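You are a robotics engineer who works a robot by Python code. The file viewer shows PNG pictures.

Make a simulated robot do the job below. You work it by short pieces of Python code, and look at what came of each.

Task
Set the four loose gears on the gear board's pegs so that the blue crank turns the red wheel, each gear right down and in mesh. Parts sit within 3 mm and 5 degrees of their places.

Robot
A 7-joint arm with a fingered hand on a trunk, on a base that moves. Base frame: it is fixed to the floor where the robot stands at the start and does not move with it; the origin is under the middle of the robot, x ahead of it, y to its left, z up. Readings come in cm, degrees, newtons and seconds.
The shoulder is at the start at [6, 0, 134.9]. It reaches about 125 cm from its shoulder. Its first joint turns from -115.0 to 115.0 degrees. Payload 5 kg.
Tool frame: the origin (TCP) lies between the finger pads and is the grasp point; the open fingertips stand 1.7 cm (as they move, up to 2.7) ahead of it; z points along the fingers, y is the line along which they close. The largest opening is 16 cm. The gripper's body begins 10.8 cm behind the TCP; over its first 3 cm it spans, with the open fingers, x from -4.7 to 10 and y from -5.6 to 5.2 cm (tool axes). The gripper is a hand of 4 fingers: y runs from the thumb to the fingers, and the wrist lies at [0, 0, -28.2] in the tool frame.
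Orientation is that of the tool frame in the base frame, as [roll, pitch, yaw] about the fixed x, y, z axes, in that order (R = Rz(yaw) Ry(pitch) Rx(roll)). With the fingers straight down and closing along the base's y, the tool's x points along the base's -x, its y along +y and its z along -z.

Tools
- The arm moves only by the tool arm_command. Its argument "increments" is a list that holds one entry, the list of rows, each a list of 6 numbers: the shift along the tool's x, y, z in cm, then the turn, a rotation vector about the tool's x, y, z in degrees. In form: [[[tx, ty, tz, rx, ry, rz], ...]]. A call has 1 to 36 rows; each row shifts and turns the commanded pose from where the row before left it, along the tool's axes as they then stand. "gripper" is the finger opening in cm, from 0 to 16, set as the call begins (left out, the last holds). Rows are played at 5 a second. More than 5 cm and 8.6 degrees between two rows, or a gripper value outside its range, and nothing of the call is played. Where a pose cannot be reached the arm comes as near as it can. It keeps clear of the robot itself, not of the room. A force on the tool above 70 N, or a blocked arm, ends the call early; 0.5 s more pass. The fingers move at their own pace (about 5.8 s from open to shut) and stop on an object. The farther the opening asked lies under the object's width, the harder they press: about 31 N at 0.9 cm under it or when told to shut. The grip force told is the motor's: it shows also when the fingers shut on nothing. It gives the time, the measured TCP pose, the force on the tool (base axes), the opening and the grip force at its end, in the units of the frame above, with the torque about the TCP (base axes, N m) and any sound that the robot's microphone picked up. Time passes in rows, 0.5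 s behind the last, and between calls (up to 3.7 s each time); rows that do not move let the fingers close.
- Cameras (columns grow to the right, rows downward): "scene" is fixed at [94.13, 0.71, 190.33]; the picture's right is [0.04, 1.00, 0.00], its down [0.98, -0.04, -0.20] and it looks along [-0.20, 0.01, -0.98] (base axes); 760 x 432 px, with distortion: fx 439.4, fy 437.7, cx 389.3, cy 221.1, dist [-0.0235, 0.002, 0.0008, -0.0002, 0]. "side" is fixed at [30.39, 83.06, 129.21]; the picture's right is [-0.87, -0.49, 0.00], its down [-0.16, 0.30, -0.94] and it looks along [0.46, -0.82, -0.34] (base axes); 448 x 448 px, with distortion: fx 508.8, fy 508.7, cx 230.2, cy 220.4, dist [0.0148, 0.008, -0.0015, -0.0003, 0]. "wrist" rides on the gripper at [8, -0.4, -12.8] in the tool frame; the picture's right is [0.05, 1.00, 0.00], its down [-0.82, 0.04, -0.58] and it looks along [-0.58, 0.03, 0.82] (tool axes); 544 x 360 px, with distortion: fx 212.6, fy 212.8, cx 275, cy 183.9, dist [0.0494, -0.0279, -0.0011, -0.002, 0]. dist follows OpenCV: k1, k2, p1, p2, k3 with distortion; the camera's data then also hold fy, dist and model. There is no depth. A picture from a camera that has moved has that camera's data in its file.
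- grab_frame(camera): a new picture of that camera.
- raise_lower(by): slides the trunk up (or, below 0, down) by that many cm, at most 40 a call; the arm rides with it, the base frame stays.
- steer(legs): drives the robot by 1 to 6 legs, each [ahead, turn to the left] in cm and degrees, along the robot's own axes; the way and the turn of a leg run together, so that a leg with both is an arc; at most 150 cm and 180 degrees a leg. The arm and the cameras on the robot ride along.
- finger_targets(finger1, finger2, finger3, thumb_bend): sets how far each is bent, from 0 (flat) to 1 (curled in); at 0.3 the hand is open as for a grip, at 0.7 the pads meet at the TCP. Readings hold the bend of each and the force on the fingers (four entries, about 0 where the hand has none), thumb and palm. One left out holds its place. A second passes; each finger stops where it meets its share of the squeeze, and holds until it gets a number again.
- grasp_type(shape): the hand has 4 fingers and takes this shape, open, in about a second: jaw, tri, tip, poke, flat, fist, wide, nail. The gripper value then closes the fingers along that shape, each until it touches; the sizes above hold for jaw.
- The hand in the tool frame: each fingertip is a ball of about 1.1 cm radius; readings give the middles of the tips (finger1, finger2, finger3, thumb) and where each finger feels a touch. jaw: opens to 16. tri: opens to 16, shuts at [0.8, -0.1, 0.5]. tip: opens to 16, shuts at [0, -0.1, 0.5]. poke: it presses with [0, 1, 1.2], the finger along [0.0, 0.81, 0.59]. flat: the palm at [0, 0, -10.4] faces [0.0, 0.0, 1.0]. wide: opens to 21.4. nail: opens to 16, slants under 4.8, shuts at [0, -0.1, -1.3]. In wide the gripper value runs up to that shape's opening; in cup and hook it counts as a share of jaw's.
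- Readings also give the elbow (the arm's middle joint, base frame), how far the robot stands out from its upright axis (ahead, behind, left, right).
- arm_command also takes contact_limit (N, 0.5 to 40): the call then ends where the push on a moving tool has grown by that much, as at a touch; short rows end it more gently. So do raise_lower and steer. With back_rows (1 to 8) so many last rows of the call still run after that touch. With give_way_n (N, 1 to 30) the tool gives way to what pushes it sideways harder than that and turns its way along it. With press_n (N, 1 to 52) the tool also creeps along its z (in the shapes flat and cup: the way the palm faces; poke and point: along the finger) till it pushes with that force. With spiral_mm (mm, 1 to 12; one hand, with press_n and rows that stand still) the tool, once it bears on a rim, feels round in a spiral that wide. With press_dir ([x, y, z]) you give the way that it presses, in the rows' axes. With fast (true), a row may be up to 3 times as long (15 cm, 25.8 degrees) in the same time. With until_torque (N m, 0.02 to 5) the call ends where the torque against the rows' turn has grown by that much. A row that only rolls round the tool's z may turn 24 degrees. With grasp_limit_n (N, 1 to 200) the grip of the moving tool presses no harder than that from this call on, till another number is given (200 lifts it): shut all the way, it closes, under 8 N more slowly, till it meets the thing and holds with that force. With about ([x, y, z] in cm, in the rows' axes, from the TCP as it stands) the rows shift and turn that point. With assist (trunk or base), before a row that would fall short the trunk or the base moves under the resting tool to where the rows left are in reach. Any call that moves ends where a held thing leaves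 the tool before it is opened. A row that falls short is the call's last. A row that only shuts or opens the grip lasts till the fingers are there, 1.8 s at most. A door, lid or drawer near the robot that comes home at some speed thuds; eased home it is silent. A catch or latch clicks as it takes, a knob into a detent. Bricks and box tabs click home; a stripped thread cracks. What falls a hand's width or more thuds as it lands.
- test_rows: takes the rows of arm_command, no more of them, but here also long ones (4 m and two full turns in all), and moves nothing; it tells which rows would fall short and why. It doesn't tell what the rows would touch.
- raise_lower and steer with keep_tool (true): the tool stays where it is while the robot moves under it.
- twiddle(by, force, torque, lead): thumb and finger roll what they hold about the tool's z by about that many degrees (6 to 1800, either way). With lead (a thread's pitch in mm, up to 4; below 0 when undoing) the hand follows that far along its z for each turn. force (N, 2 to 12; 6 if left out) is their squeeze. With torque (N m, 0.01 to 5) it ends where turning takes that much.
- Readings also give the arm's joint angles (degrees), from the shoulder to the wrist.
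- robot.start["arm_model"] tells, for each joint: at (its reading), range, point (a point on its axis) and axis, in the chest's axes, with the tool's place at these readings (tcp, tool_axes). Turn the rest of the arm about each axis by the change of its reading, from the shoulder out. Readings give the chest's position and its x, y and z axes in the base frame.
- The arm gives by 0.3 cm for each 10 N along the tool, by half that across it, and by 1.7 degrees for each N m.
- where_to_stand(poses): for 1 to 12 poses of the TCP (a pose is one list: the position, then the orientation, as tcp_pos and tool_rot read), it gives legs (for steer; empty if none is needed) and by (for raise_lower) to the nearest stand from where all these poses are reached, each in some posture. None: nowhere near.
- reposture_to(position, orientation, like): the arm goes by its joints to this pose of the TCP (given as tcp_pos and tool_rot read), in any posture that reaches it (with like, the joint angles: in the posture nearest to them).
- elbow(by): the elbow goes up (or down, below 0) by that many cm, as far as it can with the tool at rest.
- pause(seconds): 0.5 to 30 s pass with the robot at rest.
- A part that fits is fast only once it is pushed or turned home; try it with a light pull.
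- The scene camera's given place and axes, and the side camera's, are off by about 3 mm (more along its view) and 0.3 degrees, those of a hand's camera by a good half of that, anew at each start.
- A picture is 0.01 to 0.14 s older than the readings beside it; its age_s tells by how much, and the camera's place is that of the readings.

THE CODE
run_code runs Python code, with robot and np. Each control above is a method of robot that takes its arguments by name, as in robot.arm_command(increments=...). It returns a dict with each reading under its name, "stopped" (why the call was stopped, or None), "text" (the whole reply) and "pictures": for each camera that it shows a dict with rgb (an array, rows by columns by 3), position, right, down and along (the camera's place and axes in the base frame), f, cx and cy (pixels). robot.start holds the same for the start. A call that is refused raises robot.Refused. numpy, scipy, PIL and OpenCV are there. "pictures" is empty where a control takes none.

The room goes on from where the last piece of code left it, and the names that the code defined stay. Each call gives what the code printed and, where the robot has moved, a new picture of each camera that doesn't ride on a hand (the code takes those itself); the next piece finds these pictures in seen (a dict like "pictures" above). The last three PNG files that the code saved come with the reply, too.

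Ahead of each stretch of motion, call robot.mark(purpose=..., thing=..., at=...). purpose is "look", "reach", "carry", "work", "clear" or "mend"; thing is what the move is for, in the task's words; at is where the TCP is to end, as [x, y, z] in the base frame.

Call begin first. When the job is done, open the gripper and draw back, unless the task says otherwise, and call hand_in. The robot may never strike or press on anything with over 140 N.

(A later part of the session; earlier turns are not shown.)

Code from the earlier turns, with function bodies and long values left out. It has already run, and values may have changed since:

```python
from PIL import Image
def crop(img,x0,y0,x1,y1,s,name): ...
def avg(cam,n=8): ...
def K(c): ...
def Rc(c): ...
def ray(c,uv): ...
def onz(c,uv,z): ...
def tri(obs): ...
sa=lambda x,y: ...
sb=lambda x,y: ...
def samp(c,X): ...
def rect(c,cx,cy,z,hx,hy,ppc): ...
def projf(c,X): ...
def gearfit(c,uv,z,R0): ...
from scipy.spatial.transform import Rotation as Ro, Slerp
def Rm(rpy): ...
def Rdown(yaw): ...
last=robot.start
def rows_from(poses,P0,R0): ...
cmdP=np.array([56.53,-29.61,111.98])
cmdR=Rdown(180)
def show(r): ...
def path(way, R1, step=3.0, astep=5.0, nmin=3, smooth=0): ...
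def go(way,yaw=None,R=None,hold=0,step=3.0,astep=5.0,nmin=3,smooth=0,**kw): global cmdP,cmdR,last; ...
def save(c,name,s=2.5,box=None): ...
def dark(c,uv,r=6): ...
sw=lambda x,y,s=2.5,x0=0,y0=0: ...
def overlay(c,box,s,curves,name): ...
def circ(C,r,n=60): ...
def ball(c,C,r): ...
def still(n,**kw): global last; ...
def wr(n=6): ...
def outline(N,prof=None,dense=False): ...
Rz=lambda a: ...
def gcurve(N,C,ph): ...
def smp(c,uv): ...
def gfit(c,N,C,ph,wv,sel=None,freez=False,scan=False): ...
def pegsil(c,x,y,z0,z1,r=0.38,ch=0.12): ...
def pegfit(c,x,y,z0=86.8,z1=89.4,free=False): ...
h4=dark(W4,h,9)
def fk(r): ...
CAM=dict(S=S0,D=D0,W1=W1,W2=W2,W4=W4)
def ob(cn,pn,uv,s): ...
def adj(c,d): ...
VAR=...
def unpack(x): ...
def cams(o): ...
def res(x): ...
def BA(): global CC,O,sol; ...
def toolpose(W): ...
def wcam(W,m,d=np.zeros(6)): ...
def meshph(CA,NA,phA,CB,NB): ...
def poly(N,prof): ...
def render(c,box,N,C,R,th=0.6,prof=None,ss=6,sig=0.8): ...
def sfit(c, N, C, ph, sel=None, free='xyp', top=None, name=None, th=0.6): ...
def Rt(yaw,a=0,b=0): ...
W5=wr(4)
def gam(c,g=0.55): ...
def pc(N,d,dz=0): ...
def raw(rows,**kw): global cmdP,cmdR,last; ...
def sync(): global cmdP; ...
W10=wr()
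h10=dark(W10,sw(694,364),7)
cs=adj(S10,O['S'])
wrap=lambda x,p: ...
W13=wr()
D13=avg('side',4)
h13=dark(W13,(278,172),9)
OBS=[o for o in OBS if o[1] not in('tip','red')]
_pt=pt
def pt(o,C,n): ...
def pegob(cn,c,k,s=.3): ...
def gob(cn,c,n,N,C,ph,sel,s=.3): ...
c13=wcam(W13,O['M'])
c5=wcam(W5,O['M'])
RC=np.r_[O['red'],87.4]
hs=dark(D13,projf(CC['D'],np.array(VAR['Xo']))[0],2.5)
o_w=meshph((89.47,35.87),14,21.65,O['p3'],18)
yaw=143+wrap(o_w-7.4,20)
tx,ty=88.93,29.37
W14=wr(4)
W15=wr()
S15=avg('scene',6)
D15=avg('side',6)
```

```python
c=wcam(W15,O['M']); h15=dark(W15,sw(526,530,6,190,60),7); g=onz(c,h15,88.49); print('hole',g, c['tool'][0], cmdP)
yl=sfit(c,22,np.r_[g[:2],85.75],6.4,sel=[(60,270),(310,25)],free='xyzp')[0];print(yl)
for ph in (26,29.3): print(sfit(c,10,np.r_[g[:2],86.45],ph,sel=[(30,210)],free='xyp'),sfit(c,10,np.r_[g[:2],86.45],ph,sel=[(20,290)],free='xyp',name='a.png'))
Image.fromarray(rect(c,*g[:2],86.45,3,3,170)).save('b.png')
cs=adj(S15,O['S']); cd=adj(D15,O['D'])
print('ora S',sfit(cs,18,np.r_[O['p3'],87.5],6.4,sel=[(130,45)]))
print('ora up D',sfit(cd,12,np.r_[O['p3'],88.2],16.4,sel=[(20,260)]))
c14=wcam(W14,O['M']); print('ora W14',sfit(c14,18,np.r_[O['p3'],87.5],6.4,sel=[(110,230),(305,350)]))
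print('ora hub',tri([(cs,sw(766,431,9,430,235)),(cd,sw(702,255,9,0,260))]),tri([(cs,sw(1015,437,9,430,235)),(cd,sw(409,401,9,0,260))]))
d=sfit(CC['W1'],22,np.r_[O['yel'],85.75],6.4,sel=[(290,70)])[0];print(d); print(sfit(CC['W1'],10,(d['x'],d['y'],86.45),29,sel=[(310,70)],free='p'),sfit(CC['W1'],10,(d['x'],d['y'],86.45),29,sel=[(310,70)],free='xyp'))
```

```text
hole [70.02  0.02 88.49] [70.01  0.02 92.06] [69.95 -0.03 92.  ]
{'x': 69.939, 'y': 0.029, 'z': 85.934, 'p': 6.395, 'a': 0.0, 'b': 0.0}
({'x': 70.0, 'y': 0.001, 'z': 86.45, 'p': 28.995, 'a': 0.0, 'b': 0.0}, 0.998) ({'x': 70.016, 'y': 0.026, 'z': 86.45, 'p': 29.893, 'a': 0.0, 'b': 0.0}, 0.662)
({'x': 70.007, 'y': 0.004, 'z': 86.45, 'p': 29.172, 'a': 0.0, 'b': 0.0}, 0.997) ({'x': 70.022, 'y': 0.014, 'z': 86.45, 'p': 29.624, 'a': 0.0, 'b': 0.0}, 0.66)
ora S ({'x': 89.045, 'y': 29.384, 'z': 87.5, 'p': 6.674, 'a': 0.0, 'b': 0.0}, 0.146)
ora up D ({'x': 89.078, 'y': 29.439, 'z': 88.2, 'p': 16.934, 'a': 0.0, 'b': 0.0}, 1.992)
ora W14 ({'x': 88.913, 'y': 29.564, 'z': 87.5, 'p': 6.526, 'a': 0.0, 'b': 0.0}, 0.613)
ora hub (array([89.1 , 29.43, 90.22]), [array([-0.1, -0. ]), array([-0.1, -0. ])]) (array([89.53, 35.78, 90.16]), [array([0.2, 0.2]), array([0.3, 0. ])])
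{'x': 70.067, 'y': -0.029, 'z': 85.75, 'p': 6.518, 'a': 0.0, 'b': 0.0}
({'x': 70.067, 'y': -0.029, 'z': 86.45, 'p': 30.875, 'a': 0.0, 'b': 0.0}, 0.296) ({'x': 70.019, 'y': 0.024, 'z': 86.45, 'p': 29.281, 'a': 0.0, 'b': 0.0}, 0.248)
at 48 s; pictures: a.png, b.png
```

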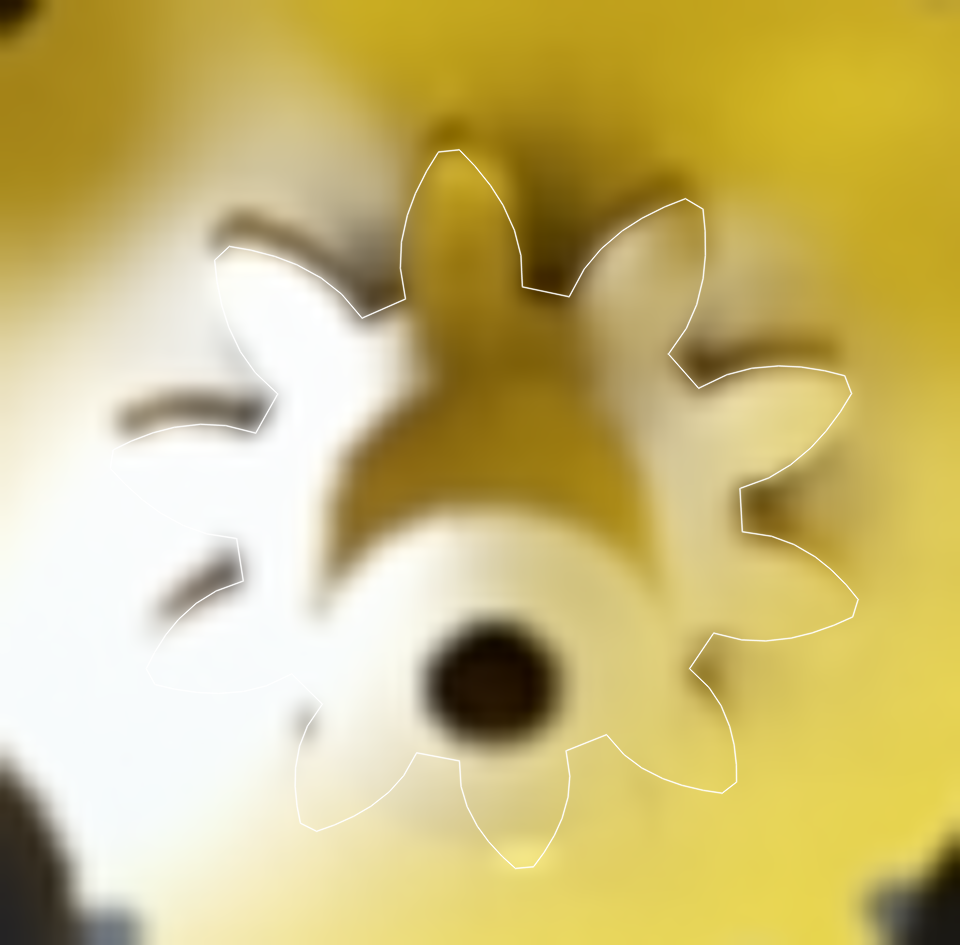

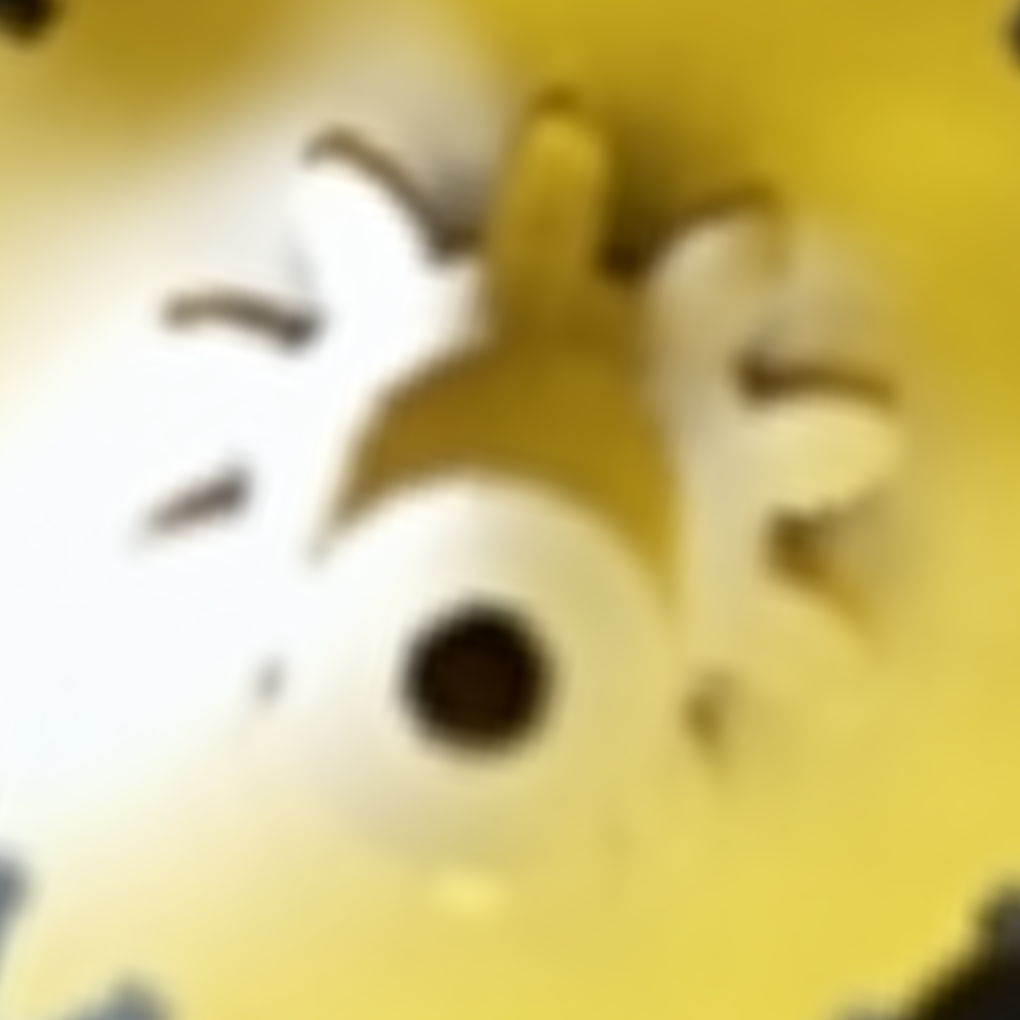

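```python
t=np.array([69.92,-0.02,88.47])
robot.mark(purpose='reach',thing='yellow gear',at=list(t))
go([t],step=1.8,gripper=3.0,hold=1)
W16=wr(4)
still(2,gripper=0.8,grasp_limit_n=20); print(last.get('touch'))
W17=wr(4)
print(dark(W16,(278,171),9),dark(W17,(278,171),9))
save(W17,'b.png',6,(190,70,370,220))
assert last['finger_gap']<1.95 and last['finger_gap']>1.5
robot.mark(purpose='carry',thing='yellow gear',at=[95.1,20.35,90.05])
go([(cmdP[0],cmdP[1],95.5),(92.0,15.5,95.5)],yaw=138,step=3.8,smooth=3,hold=2)
W18=wr(); D18=avg('side',4); S18=avg('scene',4); save(W18,'a.png')
h18=dark(W18,(278,172),9);print(h18)
```

```text
{'stopped': None, 'time': 48.7, 'tcp_pos': [69.97, 0.12, 88.47], 'tool_rot': [179.8, 0.2, 164.8], 'contact_force': [1.1, -0.7, 0.6], 'torque': [0.02, -0.04, -0.01], 'finger_gap': 2.96, 'grasp_force': 0.0, 'finger forces': [0.0, 0.0, 0.0, 0.0, 0.0, 0.0], 'fingertips': [[3.07, 12.01, -1.22], [0.03, 2.51, 0.59], [-2.98, 12.38, -1.55], [-0.04, -2.68, 0.43]], 'joint angles': [8.1, 57.6, 10.3, 103.2, -24.2, 21.2, -54.6], 'chest position': [0.11, -0.02, 134.95]}
{'stopped': None, 'time': 50.2, 'tcp_pos': [69.98, 0.11, 88.45], 'tool_rot': [179.8, 0.2, 164.8], 'contact_force': [0.3, 0.3, -0.9], 'torque': [0.02, -0.04, -0.03], 'finger_gap': 1.79, 'grasp_force': 20.3, 'finger forces': [0.1, 17.4, 0.1, 0.1, 17.4, 0.0], 'fingertips': [[2.97, 10.66, -0.13], [-0.04, 1.63, 0.44], [-2.93, 10.45, 0.01], [0.03, -2.03, 0.3]], 'joint angles': [8.1, 57.6, 10.3, 103.2, -24.2, 21.1, -54.6], 'chest position': [0.13, -0.02, 134.95]}
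[None, [-0.03, 1.03, 0.52], None, [0.06, -0.93, 0.27]]
[276.94 171.07] [277.4  172.04]
{'stopped': None, 'time': 53.5, 'tcp_pos': [92.04, 15.53, 95.44], 'tool_rot': [-179.8, 0.2, 137.9], 'contact_force': [0.3, -0.2, -0.2], 'torque': [0.01, -0.06, 0.02], 'finger_gap': 1.79, 'grasp_force': 20.1, 'finger forces': [0.1, 17.3, 0.0, 0.0, 17.3, 0.0], 'fingertips': [[3.01, 9.3, 0.49], [-0.04, 1.63, 0.44], [-2.96, 9.34, 0.36], [0.03, -2.03, 0.3]], 'joint angles': [-5.9, 69.8, 9.3, 58.2, -11.2, 52.9, -31.9], 'chest position': [0.11, -0.01, 134.95]}
[277.28 171.61]
at 53 s; pictures: scene, side, b.png, a.png
```

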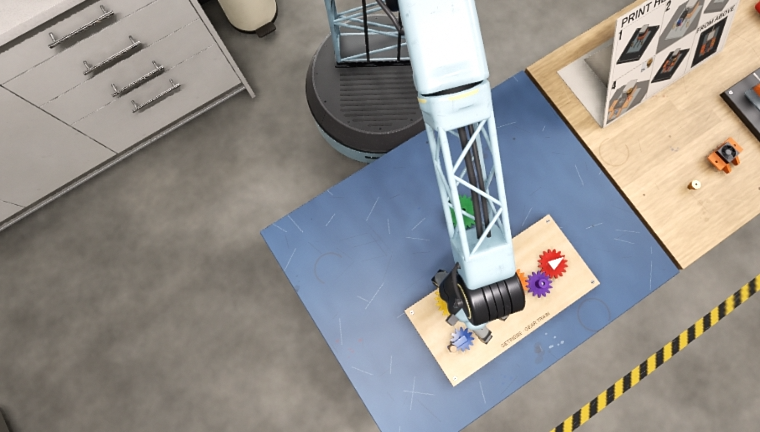

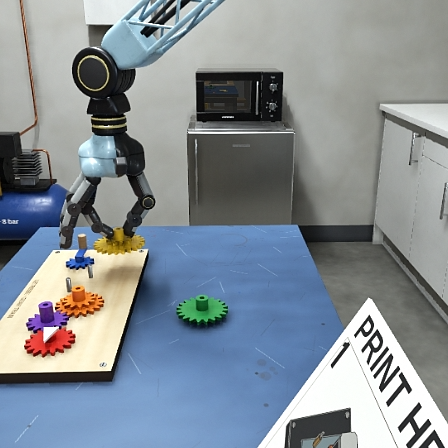

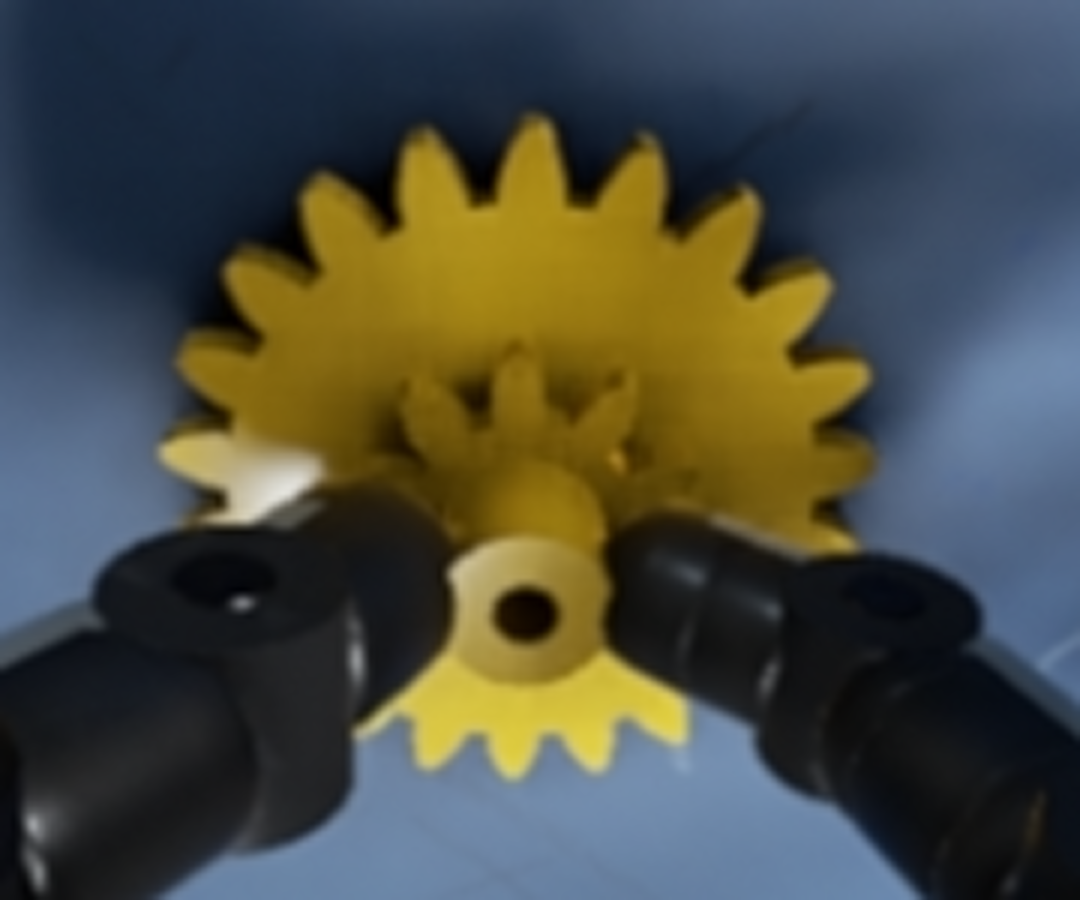

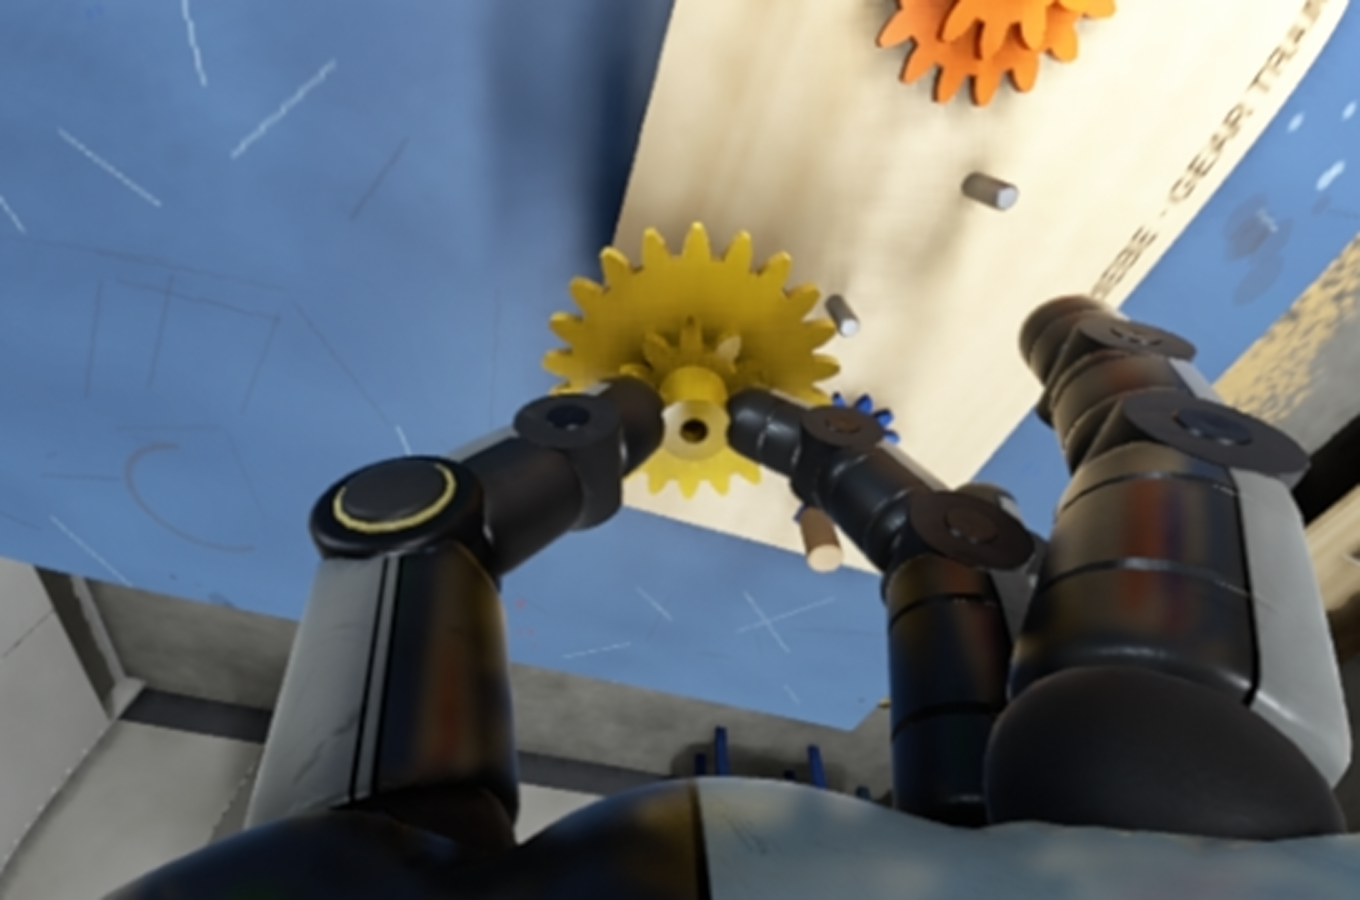

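```python
for k,W in dict(W15=W15,W18=W18).items(): CAM[k]=W; VAR[k]=np.zeros(6)
c18=wcam(W18,O['M'])
pegob('W18',c18,'p1');pegob('W18',c18,'p2'); ob('W18','knob',sw(825,557),.5); ob('W15','yel',h15,.2)
p,R=c18['tool']; h18=np.array([277.35,171.9]); VAR['Xy']=list(onz(c18,h18,p[2]+.08))
u0=projf(CC['D'],np.array(VAR['Xy']))[0]; hs=dark(D18,u0,2.5); print(u0,hs)
ob('W18','Xy',h18,.3); ob('D','Xy',hs,.3)
BA()
print(CC['W18']['tool'][0]-cmdP,Ro.from_matrix(CC['W18']['tool'][1]@cmdR.T).as_rotvec(degrees=True))
for c,dz,hh,ph,yw in ((wcam(W16,O['M']),0.02,(276.94,171.07),6.4,165),(wcam(W17,O['M']),0.08,(277.4,172.04),4,165),(CC['W18'],0.08,h18,4-27+32.7,138)):
    p,R=c['tool']; g=onz(c,hh,p[2]+dz); print('tool',p,'hole',g,R.T@(g-p))
    print(sfit(c,22,g-[0,0,2.75],ph,sel=[(yw-80,yw+85),(yw+160,yw+205)],free='xyzp',top=g,name='b.png'))
    print(sfit(c,22,g-[0,0,2.75],ph,sel=[(yw-80,yw+85),(yw+160,yw+205)],free='xyzpab'))
print(sfit(adj(D18,O['D']),22,g-[0,0,2.75],ph,sel=[(40,240)],free='xyzpab',name='a.png'))
print(sfit(c,12,np.r_[O['blu'],87.47],1.2,sel=[(50,130)],free='p'))
print(sfit(c,12,np.r_[O['p3'],88.2],16.5,sel=[(250,30)],free='xyp'),sfit(c,18,np.r_[O['p3'],87.5],6.5,sel=[(240,30)],free='xyp'))
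```

```text
W18 p1 [95.27 20.36 89.5   0.39]
W18 p2 [94.61 26.35 89.46  0.38]
[117.85 228.67] [117.93 228.28]
S [ 0.17  0.13 -0.1   0.01 -0.08 -0.03] +- [0.31 0.27 0.15 0.15 0.17 0.08]
D [ 0.02 -0.01  0.29  0.01  0.24  0.01] +- [0.17 0.13 0.17 0.08 0.1  0.09]
M [ 0.01 -0.25 -0.02 -0.03 -0.41  0.08] +- [0.06 0.05 0.08 0.11 0.15 0.1 ]
W1 [-0.01  0.03 -0.    0.03  0.01 -0.01] +- [0.03 0.03 0.03 0.1  0.09 0.08]
W2 [-0.01 -0.02 -0.01  0.   -0.   -0.  ] +- [0.03 0.03 0.04 0.1  0.1  0.1 ]
W4 [-0.01 -0.02 -0.01 -0.02 -0.03  0.  ] +- [0.03 0.03 0.04 0.09 0.1  0.08]
z [88.49 86.82 89.42] +- [0.09 0.09 0.09]
ora [87.1  -8.06] +- [0.06 0.05]
pur [80.51  8.5 ] +- [0.05 0.04]
yel [70.02  0.  ] +- [0.05 0.05]
gre [71.29 19.33] +- [0.05 0.05]
c1 [94.33  4.25] +- [0.07 0.06]
c2 [72.7  40.19] +- [0.08 0.08]
c3 [111.55  14.53] +- [0.1  0.09]
s1 [94.8   5.97] +- [0.07 0.06]
s2 [74.5  39.76] +- [0.08 0.07]
s3 [109.73  14.93] +- [0.09 0.08]
knob [102.84  14.3   91.76] +- [0.08 0.07 0.11]
red [84.81 39.6 ] +- [0.06 0.05]
held [-0.13  0.02 -0.53] +- [0.07 0.03 0.11]
p1 [95.26 20.36] +- [0.06 0.05]
p2 [94.62 26.34] +- [0.06 0.05]
p3 [89.04 29.44] +- [0.06 0.04]
p4 [89.49 35.83] +- [0.06 0.05]
W5 [-0.02  0.01  0.    0.    0.01  0.01] +- [0.03 0.03 0.04 0.1  0.1  0.1 ]
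W10 [ 0.01  0.01 -0.01 -0.01  0.   -0.01] +- [0.03 0.03 0.04 0.1  0.1  0.09]
W13 [ 0.1   0.    0.01  0.01 -0.02 -0.04] +- [0.04 0.03 0.04 0.09 0.1  0.09]
Xpur [89.44 35.83 87.67] +- [0.07 0.07 0.18]
Xph [89.48 35.88 90.23] +- [0.07 0.05 0.1 ]
Xo [88.91 25.09 95.6 ] +- [0.09 0.06 0.13]
blu [101.27  17.01] +- [0.08 0.07]
W15 [ 0.   -0.01  0.   -0.   -0.   -0.  ] +- [0.03 0.03 0.04 0.1  0.1  0.1 ]
W18 [-0.   -0.    0.   -0.01 -0.03  0.01] +- [0.03 0.03 0.04 0.09 0.1  0.1 ]
Xy [91.95 15.57 95.67] +- [0.08 0.07 0.13]
[('S', 'c1', array([-0.68, -1.86])), ('W1', 'knob', array([-0.08, -2.24])), ('W1', 'p1t', array([0.22, 2.47])), ('S', 'Xph', array([ 1.67, -0.38])), ('W18', 'p1t', array([-0.8 , -1.64])), ('W18', 'knob', array([0.62, 2.08]))] 0.5965576677769161
[-0.01  0.11 -0.01] [-0.21 -0.05 -0.08]
tool [69.98  0.15 88.49] hole [69.99  0.06 88.51] [-0.03 -0.08 -0.02]
({'x': 69.927, 'y': 0.056, 'z': 85.898, 'p': 6.297, 'a': -0.022, 'b': 1.439}, 0.566)
({'x': 69.915, 'y': 0.065, 'z': 85.962, 'p': 6.488, 'a': 0.521, 'b': 0.608}, 0.556)
tool [69.99  0.14 88.47] hole [70.05  0.07 88.55] [-0.07 -0.05 -0.08]
({'x': 69.939, 'y': 0.063, 'z': 85.97, 'p': 2.609, 'a': -0.143, 'b': 2.513}, 0.649)
({'x': 69.924, 'y': 0.069, 'z': 86.056, 'p': 2.671, 'a': 0.415, 'b': 1.085}, 0.636)
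tool [91.99 15.61 95.49] hole [92.   15.53 95.57] [-0.06 -0.05 -0.08]
({'x': 91.964, 'y': 15.485, 'z': 92.796, 'p': 8.16, 'a': -0.896, 'b': 0.671}, 0.388)
({'x': 91.955, 'y': 15.485, 'z': 92.812, 'p': 8.256, 'a': -0.764, 'b': 0.447}, 0.387)
({'x': 92.071, 'y': 15.545, 'z': 92.972, 'p': 9.034, 'a': -1.823, 'b': -1.185}, 0.775)
({'x': 101.272, 'y': 17.014, 'z': 87.47, 'p': 2.888, 'a': 0.0, 'b': 0.0}, 1.009)
({'x': 89.004, 'y': 29.404, 'z': 88.2, 'p': 17.122, 'a': 0.0, 'b': 0.0}, 0.409) ({'x': 89.0, 'y': 29.41, 'z': 87.5, 'p': 7.085, 'a': 0.0, 'b': 0.0}, 0.179)
at 53 s; pictures: b.png, a.png
```

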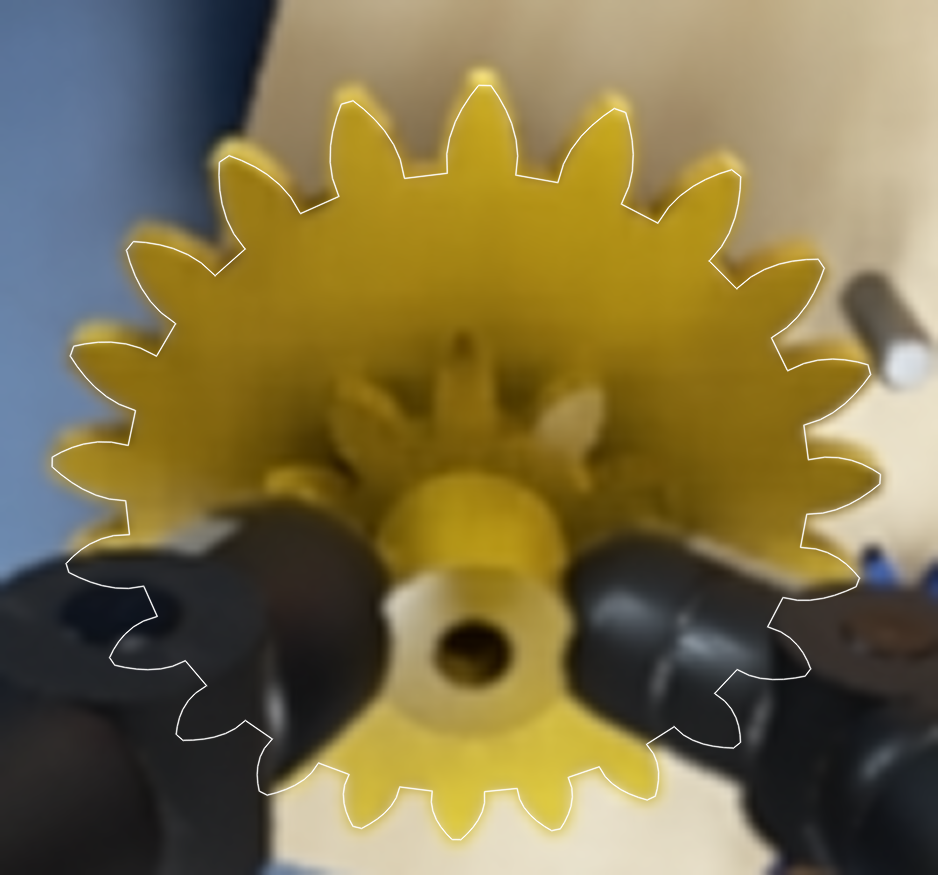

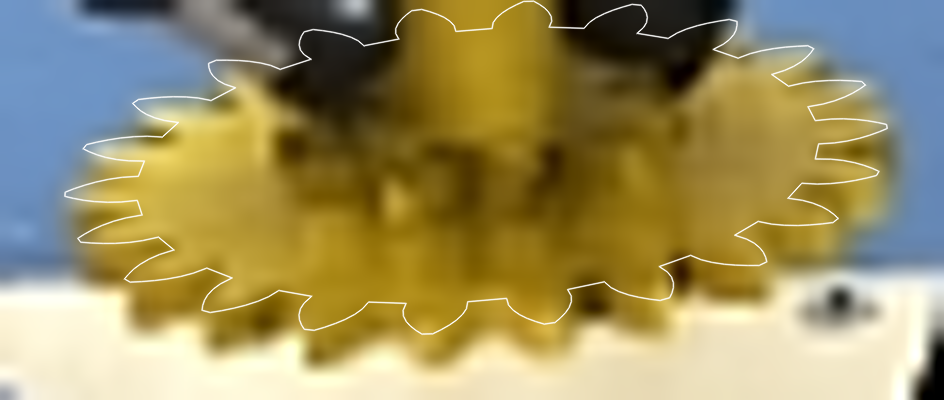

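```python
y_w=meshph(O['blu'],12,1.25,O['p1'],22); turn=y_w-720/22-6.4
g_o=meshph(O['p3'],12,16.8,O['p2'],20); g_y=meshph(O['p1'],10,29.31+turn,O['p2'],20); print(y_w,turn,g_o,g_y)
yaw=138+wrap(y_w-8.2,360/22); tx,ty=95.27,20.33; print(yaw)
robot.mark(purpose='carry',thing='yellow gear',at=[tx,ty,90.05])
go([(tx,ty,95.0),(tx,ty,93.3)],R=Rt(yaw,0.9,-0.3),step=2,smooth=3)
go([(tx,ty,89.85)],step=0.45,contact_limit=3.5,hold=2); print(last.get('mean force'))
W19=wr(4)
save(gam(W19,.8),'b.png',6,(190,60,390,260)); save(avg('side',3),'c.png',9,(30,220,160,330))
print(dark(W19,h18,9))
```

```text
11.660749348835548 -27.46652337843718 6.426211833977163 8.277802574189081
141.46074934883555
{'stopped': None, 'time': 55.0, 'tcp_pos': [95.27, 20.23, 93.39], 'tool_rot': [179.0, -0.3, 141.2], 'contact_force': [0.0, 0.0, -0.4], 'torque': [0.03, -0.01, 0.0], 'finger_gap': 1.72, 'grasp_force': 20.4, 'finger forces': [0.1, 16.8, 0.0, 0.0, 16.7, 0.1], 'fingertips': [[3.01, 9.3, 0.49], [-0.04, 1.63, 0.44], [-2.96, 9.34, 0.36], [0.03, -2.03, 0.3]], 'joint angles': [-8.7, 77.6, 10.7, 44.0, -11.2, 58.6, -34.5], 'chest position': [0.12, -0.03, 134.95]}
time: 56.6
tcp_pos: [95.28, 20.43, 92.7]
tool_rot: [179.0, -0.3, 141.2]
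contact_force: [-0.5, 0.0, 0.0]
torque: [-0.03, 0.01, -0.01]
finger_gap: 1.72
grasp_force: 20.2
shape: tip
bend: [0.27, 0.67, 0.28, 0.66]
finger forces: [0.0, 17.1, 0.0, 0.0, 17.0, 0.1]
fingertips: [[3.01, 9.3, 0.49], [0.02, 1.67, 0.6], [-2.96, 9.34, 0.36], [0.03, -2.03, 0.3]]
touch: [-, [-0.09, 1.0, 0.52], -, [0.06, -1.0, 0.38]]
joint angles: [-8.7, 78.2, 10.7, 43.5, -11.2, 58.3, -34.5]
elbow: [55.01, 8.24, 140.91]
joints allow a turn about the tool's z of: [220.0, -150.0]
trunk travel left (down, up): [-70.4, 28.6]
robot x, y, heading: [-0.06, 0.02, -0.0]
stands out: [105.2, 31.0, 35.0, 35.0]
chest position: [0.12, -0.01, 134.94]
chest axes: [[1.0, 0.0, 0.0], [0.0, 1.0, -0.0001], [0.0, 0.0001, 1.0]]
stopped in row 5: the force on the tool changed by as much as was asked; the commanded pose now lies on the row's line, as far along as the tool got
{'stopped': "stopped in row 5: the force on the tool changed by as much as was asked; the commanded pose now lies on the row's line, as far along as the tool got", 'time': 56.6, 'tcp_pos': [95.28, 20.43, 92.7], 'tool_rot': [179.0, -0.3, 141.2], 'contact_force': [-0.5, 0.0, 0.0], 'torque': [-0.03, 0.01, -0.01], 'finger_gap': 1.72, 'grasp_force': 20.2, 'finger forces': [0.0, 17.1, 0.0, 0.0, 17.0, 0.1], 'fingertips': [[3.01, 9.3, 0.49], [0.02, 1.67, 0.6], [-2.96, 9.34, 0.36], [0.03, -2.03, 0.3]], 'joint angles': [-8.7, 78.2, 10.7, 43.5, -11.2, 58.3, -34.5], 'chest position': [0.12, -0.01, 134.94]}
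None
[278.09 171.67]
at 57 s; pictures: scene, side, b.png, c.png
```

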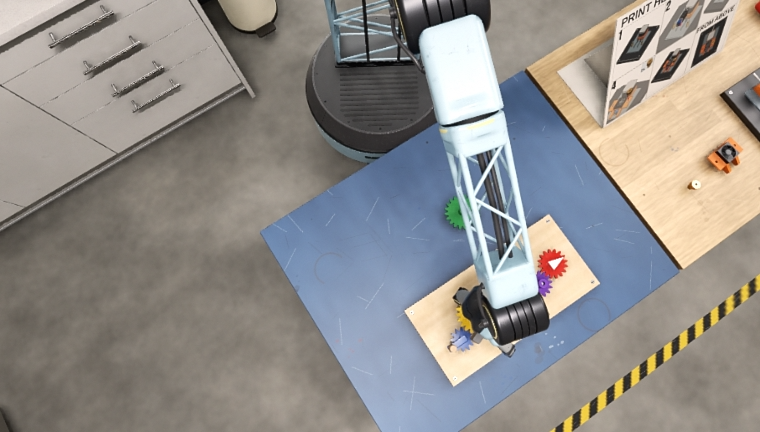

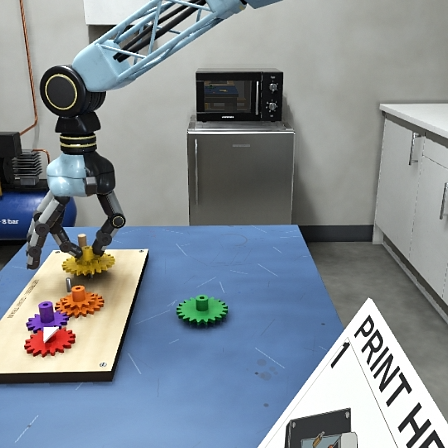

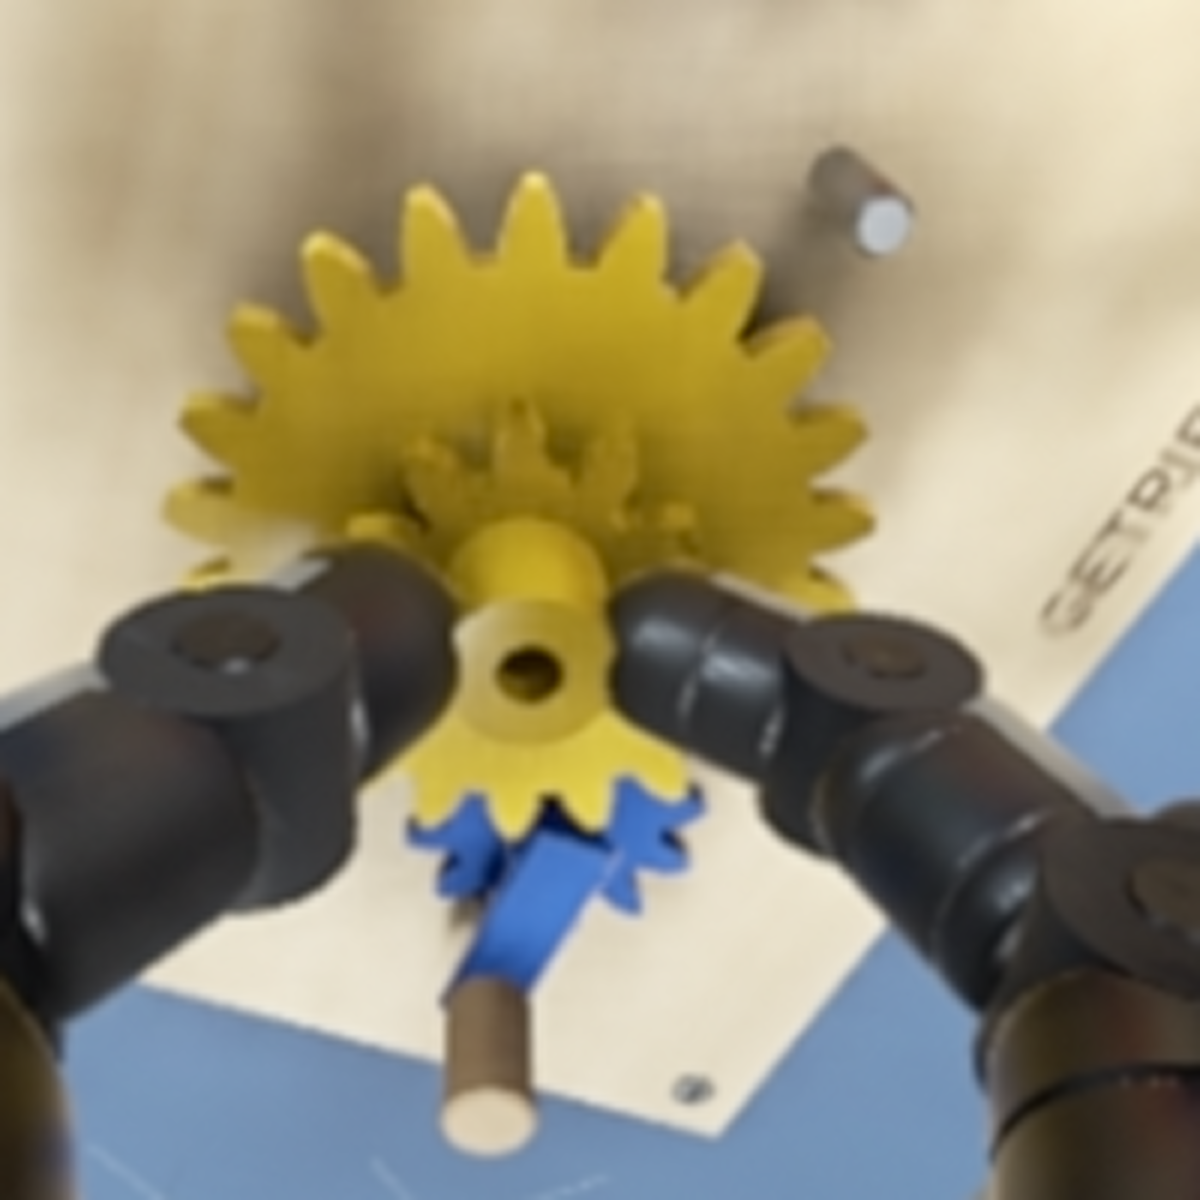

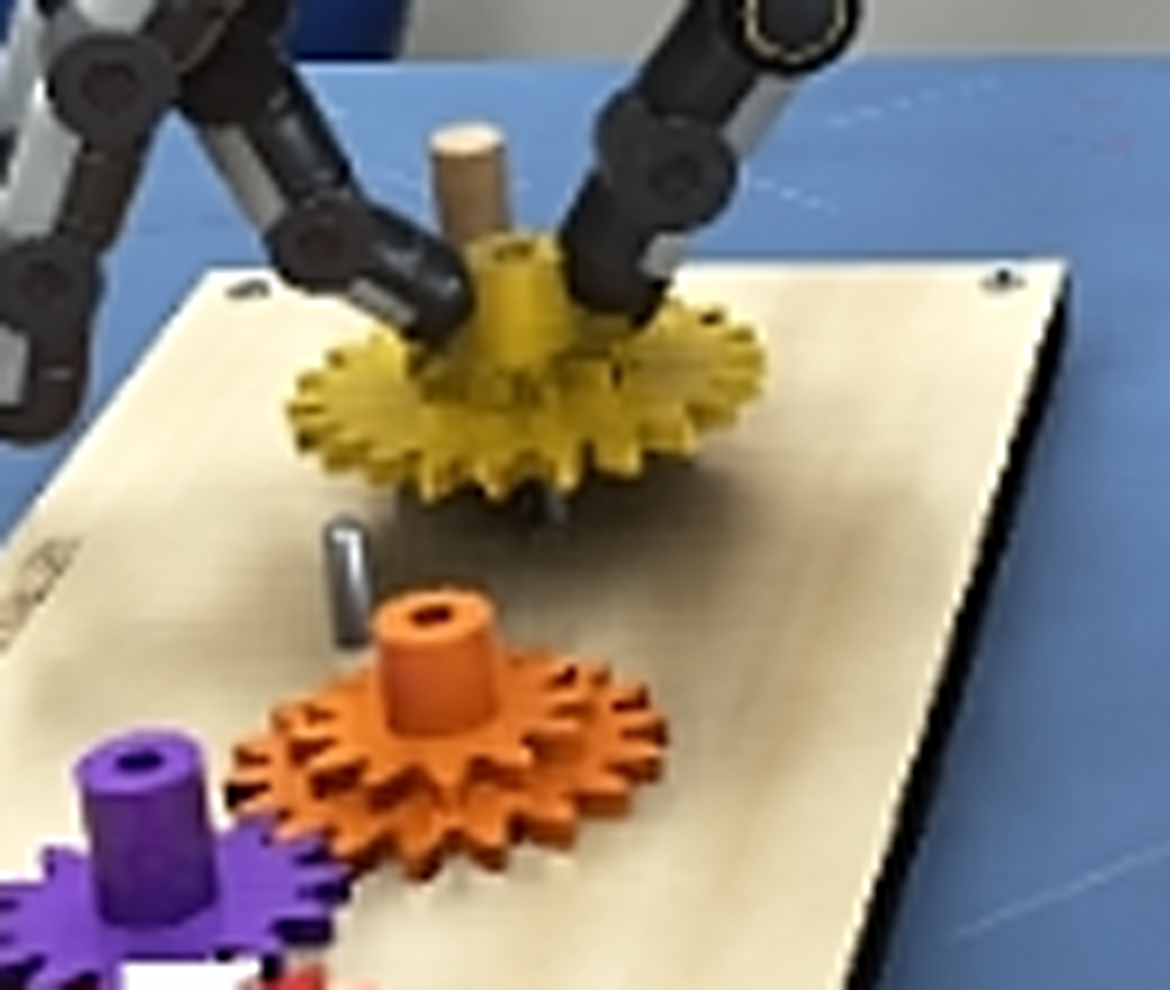

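```python
sync(); W19['cmd']=(cmdP.copy(),cmdR.copy())
D19=avg('side',5); S19=avg('scene',5)
CAM['W19']=W19;VAR['W19']=np.zeros(6); c19=wcam(W19,O['M'])
pegob('W19',c19,'p2')
for k,uv in dict(knob=(489,1121),c3=(720,1138),s3=(693,1089)).items(): ob('W19',k,sw(*uv,6,190,60),.4)
h19=np.array(sw(529,674,6,190,60)); VAR['Xy2']=[95.3,20.4,92.8]; ob('W19','Xy2',h19,.25); ob('D','Xy2',sw(513,250,9,30,220),.3)
BA()
c=CC['W19'];p,R=c['tool']; g=onz(c,h19,p[2]+.08); yw=141; print(h19,p,g)
print(sfit(c,22,g-[0,0,2.75],11.5,sel=[(yw-80,yw+85),(yw+160,yw+205)],free='xyzp',top=g))
print(sfit(c,22,g-[0,0,2.75],11.5,sel=[(yw-80,yw+85),(yw+160,yw+205)],free='xyzpab'))
print('side',sfit(adj(D19,O['D']),22,g-[0,0,2.75],11.5,sel=[(20,260)],free='xyp'))
print('scene',sfit(adj(S19,O['S']),22,g-[0,0,2.75],11.5,sel=[(250,340)],free='xyp',name='a.png'))
print('blu',sfit(c,12,np.r_[O['blu'],87.47],1.2,sel=[(235,285),(350,75)],free='xyp'))
```

```text
sync [95.28 20.43 92.7 ] -> [95.31 20.39 92.77]
W19 p2 [94.56 26.34 89.55  0.41]
S [ 0.15  0.14 -0.11  0.01 -0.09 -0.01] +- [0.3  0.28 0.15 0.15 0.17 0.08]
D [ 0.02 -0.03  0.3   0.01  0.24  0.01] +- [0.17 0.13 0.17 0.08 0.1  0.09]
M [ 0.03 -0.24 -0.03 -0.04 -0.45  0.07] +- [0.06 0.05 0.08 0.1  0.14 0.09]
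W1 [-0.01  0.03 -0.    0.03  0.02 -0.01] +- [0.03 0.03 0.03 0.1  0.1  0.08]
W2 [-0.01 -0.02 -0.01  0.   -0.   -0.  ] +- [0.03 0.03 0.04 0.1  0.1  0.1 ]
W4 [-0.01 -0.02 -0.01 -0.02 -0.02  0.  ] +- [0.03 0.03 0.04 0.09 0.1  0.08]
z [88.5  86.83 89.44] +- [0.09 0.1  0.1 ]
ora [87.09 -8.05] +- [0.05 0.05]
pur [80.5   8.51] +- [0.05 0.04]
yel [70.01  0.01] +- [0.05 0.05]
gre [71.28 19.33] +- [0.05 0.05]
c1 [94.32  4.26] +- [0.07 0.06]
c2 [72.69 40.19] +- [0.08 0.08]
c3 [111.55  14.55] +- [0.09 0.08]
s1 [94.79  5.98] +- [0.06 0.06]
s2 [74.49 39.76] +- [0.08 0.07]
s3 [109.69  14.95] +- [0.09 0.07]
knob [102.82  14.32  91.75] +- [0.08 0.06 0.11]
red [84.79 39.61] +- [0.06 0.05]
held [-0.11  0.03 -0.55] +- [0.07 0.04 0.11]
p1 [95.25 20.37] +- [0.06 0.05]
p2 [94.6  26.35] +- [0.06 0.05]
p3 [89.03 29.45] +- [0.06 0.05]
p4 [89.48 35.83] +- [0.06 0.05]
W5 [-0.03  0.01  0.    0.    0.01  0.01] +- [0.04 0.03 0.04 0.1  0.1  0.1 ]
W10 [ 0.    0.01 -0.01 -0.01  0.   -0.01] +- [0.03 0.03 0.04 0.1  0.1  0.09]
W13 [ 0.08 -0.    0.    0.02 -0.   -0.05] +- [0.04 0.03 0.03 0.09 0.09 0.09]
Xpur [89.42 35.84 87.68] +- [0.07 0.07 0.18]
Xph [89.46 35.89 90.25] +- [0.07 0.05 0.1 ]
Xo [88.89 25.11 95.62] +- [0.09 0.07 0.13]
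blu [101.26  17.03] +- [0.08 0.07]
W15 [-0.   -0.01  0.   -0.    0.   -0.  ] +- [0.03 0.03 0.04 0.1  0.1  0.1 ]
W18 [-0.01 -0.   -0.   -0.   -0.02  0.01] +- [0.03 0.03 0.04 0.09 0.1  0.09]
Xy [91.93 15.58 95.68] +- [0.08 0.07 0.13]
W19 [ 0.03 -0.    0.02 -0.02 -0.05  0.01] +- [0.04 0.03 0.04 0.1  0.11 0.09]
Xy2 [95.35 20.41 92.88] +- [0.08 0.06 0.13]
[('S', 'c1', array([-0.7 , -1.82])), ('D', 'c3', array([-1.68,  0.38])), ('W1', 'knob', array([-0.01, -2.79])), ('W1', 'p1t', array([0.18, 2.46])), ('S', 'Xph', array([ 1.68, -0.42]))] 0.6138687521060956
[277.75 171.92] [95.33 20.45 92.77] [95.37 20.39 92.85]
({'x': 95.347, 'y': 20.38, 'z': 90.145, 'p': 11.551, 'a': -0.269, 'b': 0.384}, 0.514)
({'x': 95.306, 'y': 20.41, 'z': 90.217, 'p': 11.435, 'a': -0.796, 'b': 0.165}, 0.503)
side ({'x': 95.444, 'y': 20.375, 'z': 90.098, 'p': 12.052, 'a': 0.0, 'b': 0.0}, 1.056)
scene ({'x': 95.498, 'y': 20.344, 'z': 90.098, 'p': 10.886, 'a': 0.0, 'b': 0.0}, 0.673)
blu ({'x': 101.206, 'y': 17.061, 'z': 87.47, 'p': 1.695, 'a': 0.0, 'b': 0.0}, 0.852)
at 57 s; pictures: scene, side, a.png
```

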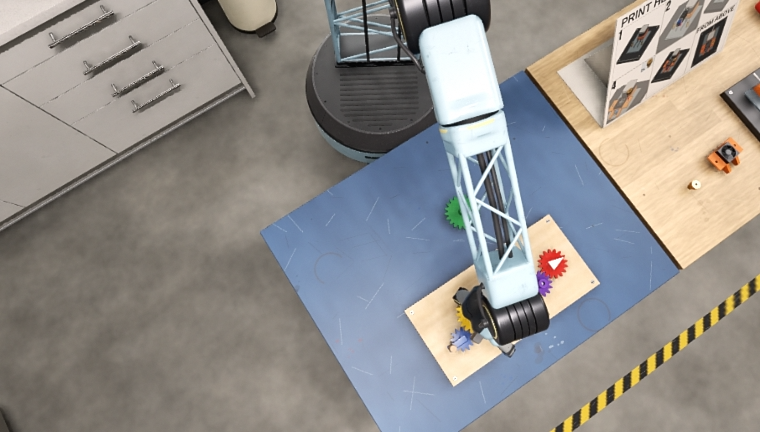

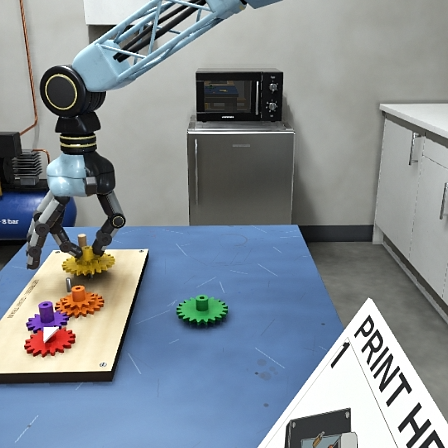

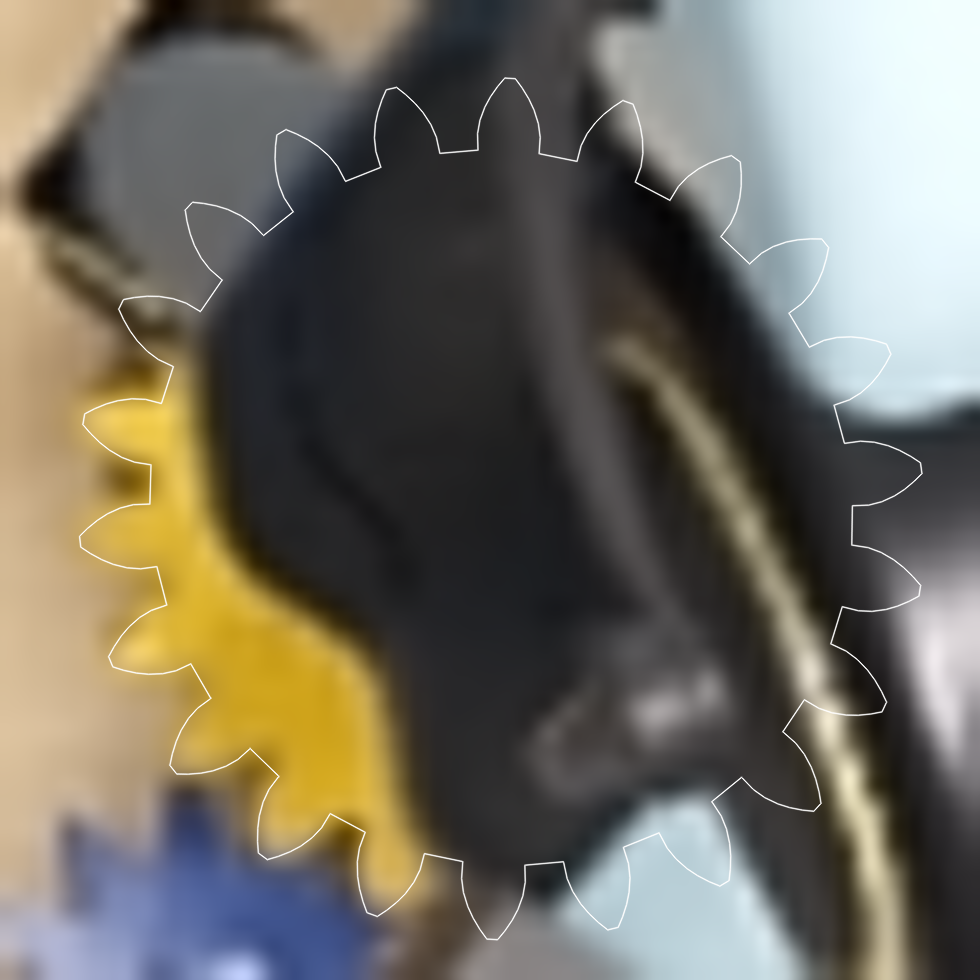

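```python
tx,ty=cmdP[0]-0.13,cmdP[1]-0.01
robot.mark(purpose='carry',thing='yellow gear',at=[tx,ty,90.05])
go([(tx,ty,cmdP[2]+0.03),(tx,ty,89.85)],step=0.4,contact_limit=4,hold=2); print(last.get('mean force'))
W20=wr(4)
save(gam(W20,.8),'b.png',6,(190,60,390,260)); save(avg('side',3),'c.png',9,(30,220,160,330))
print(dark(W20,h18,9))
```

```text
time: 59.4
tcp_pos: [95.2, 20.23, 90.24]
tool_rot: [179.0, -0.3, 141.2]
contact_force: [-0.9, -0.5, 1.2]
torque: [0.0, -0.01, 0.01]
finger_gap: 1.72
grasp_force: 20.1
shape: tip
bend: [0.27, 0.67, 0.28, 0.66]
finger forces: [0.0, 16.9, 0.0, 0.0, 17.5, 0.0]
fingertips: [[3.01, 9.3, 0.49], [0.02, 1.67, 0.6], [-2.96, 9.34, 0.36], [0.03, -2.03, 0.3]]
touch: [-, [-0.12, 1.02, 0.5], -, [0.11, -0.97, 0.23]]
joint angles: [-8.9, 80.4, 10.5, 42.3, -11.2, 57.4, -34.6]
elbow: [55.16, 8.15, 138.91]
joints allow a turn about the tool's z of: [220.0, -150.0]
trunk travel left (down, up): [-70.4, 28.6]
robot x, y, heading: [-0.06, 0.02, -0.0]
stands out: [105.0, 31.0, 35.0, 35.0]
chest position: [0.12, -0.01, 134.94]
chest axes: [[1.0, 0.0, 0.0], [0.0, 1.0, -0.0001], [0.0, 0.0001, 1.0]]
stopped in row 12: the force on the tool changed by as much as was asked; the commanded pose now lies on the row's line, as far along as the tool got
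{'stopped': "stopped in row 12: the force on the tool changed by as much as was asked; the commanded pose now lies on the row's line, as far along as the tool got", 'time': 59.4, 'tcp_pos': [95.2, 20.23, 90.24], 'tool_rot': [179.0, -0.3, 141.2], 'contact_force': [-0.9, -0.5, 1.2], 'torque': [0.0, -0.01, 0.01], 'finger_gap': 1.72, 'grasp_force': 20.1, 'finger forces': [0.0, 16.9, 0.0, 0.0, 17.5, 0.0], 'fingertips': [[3.01, 9.3, 0.49], [0.02, 1.67, 0.6], [-2.96, 9.34, 0.36], [0.03, -2.03, 0.3]], 'joint angles': [-8.9, 80.4, 10.5, 42.3, -11.2, 57.4, -34.6], 'chest position': [0.12, -0.01, 134.94]}
None
[278.12 171.66]
at 59 s; pictures: scene, side, b.png, c.png
```

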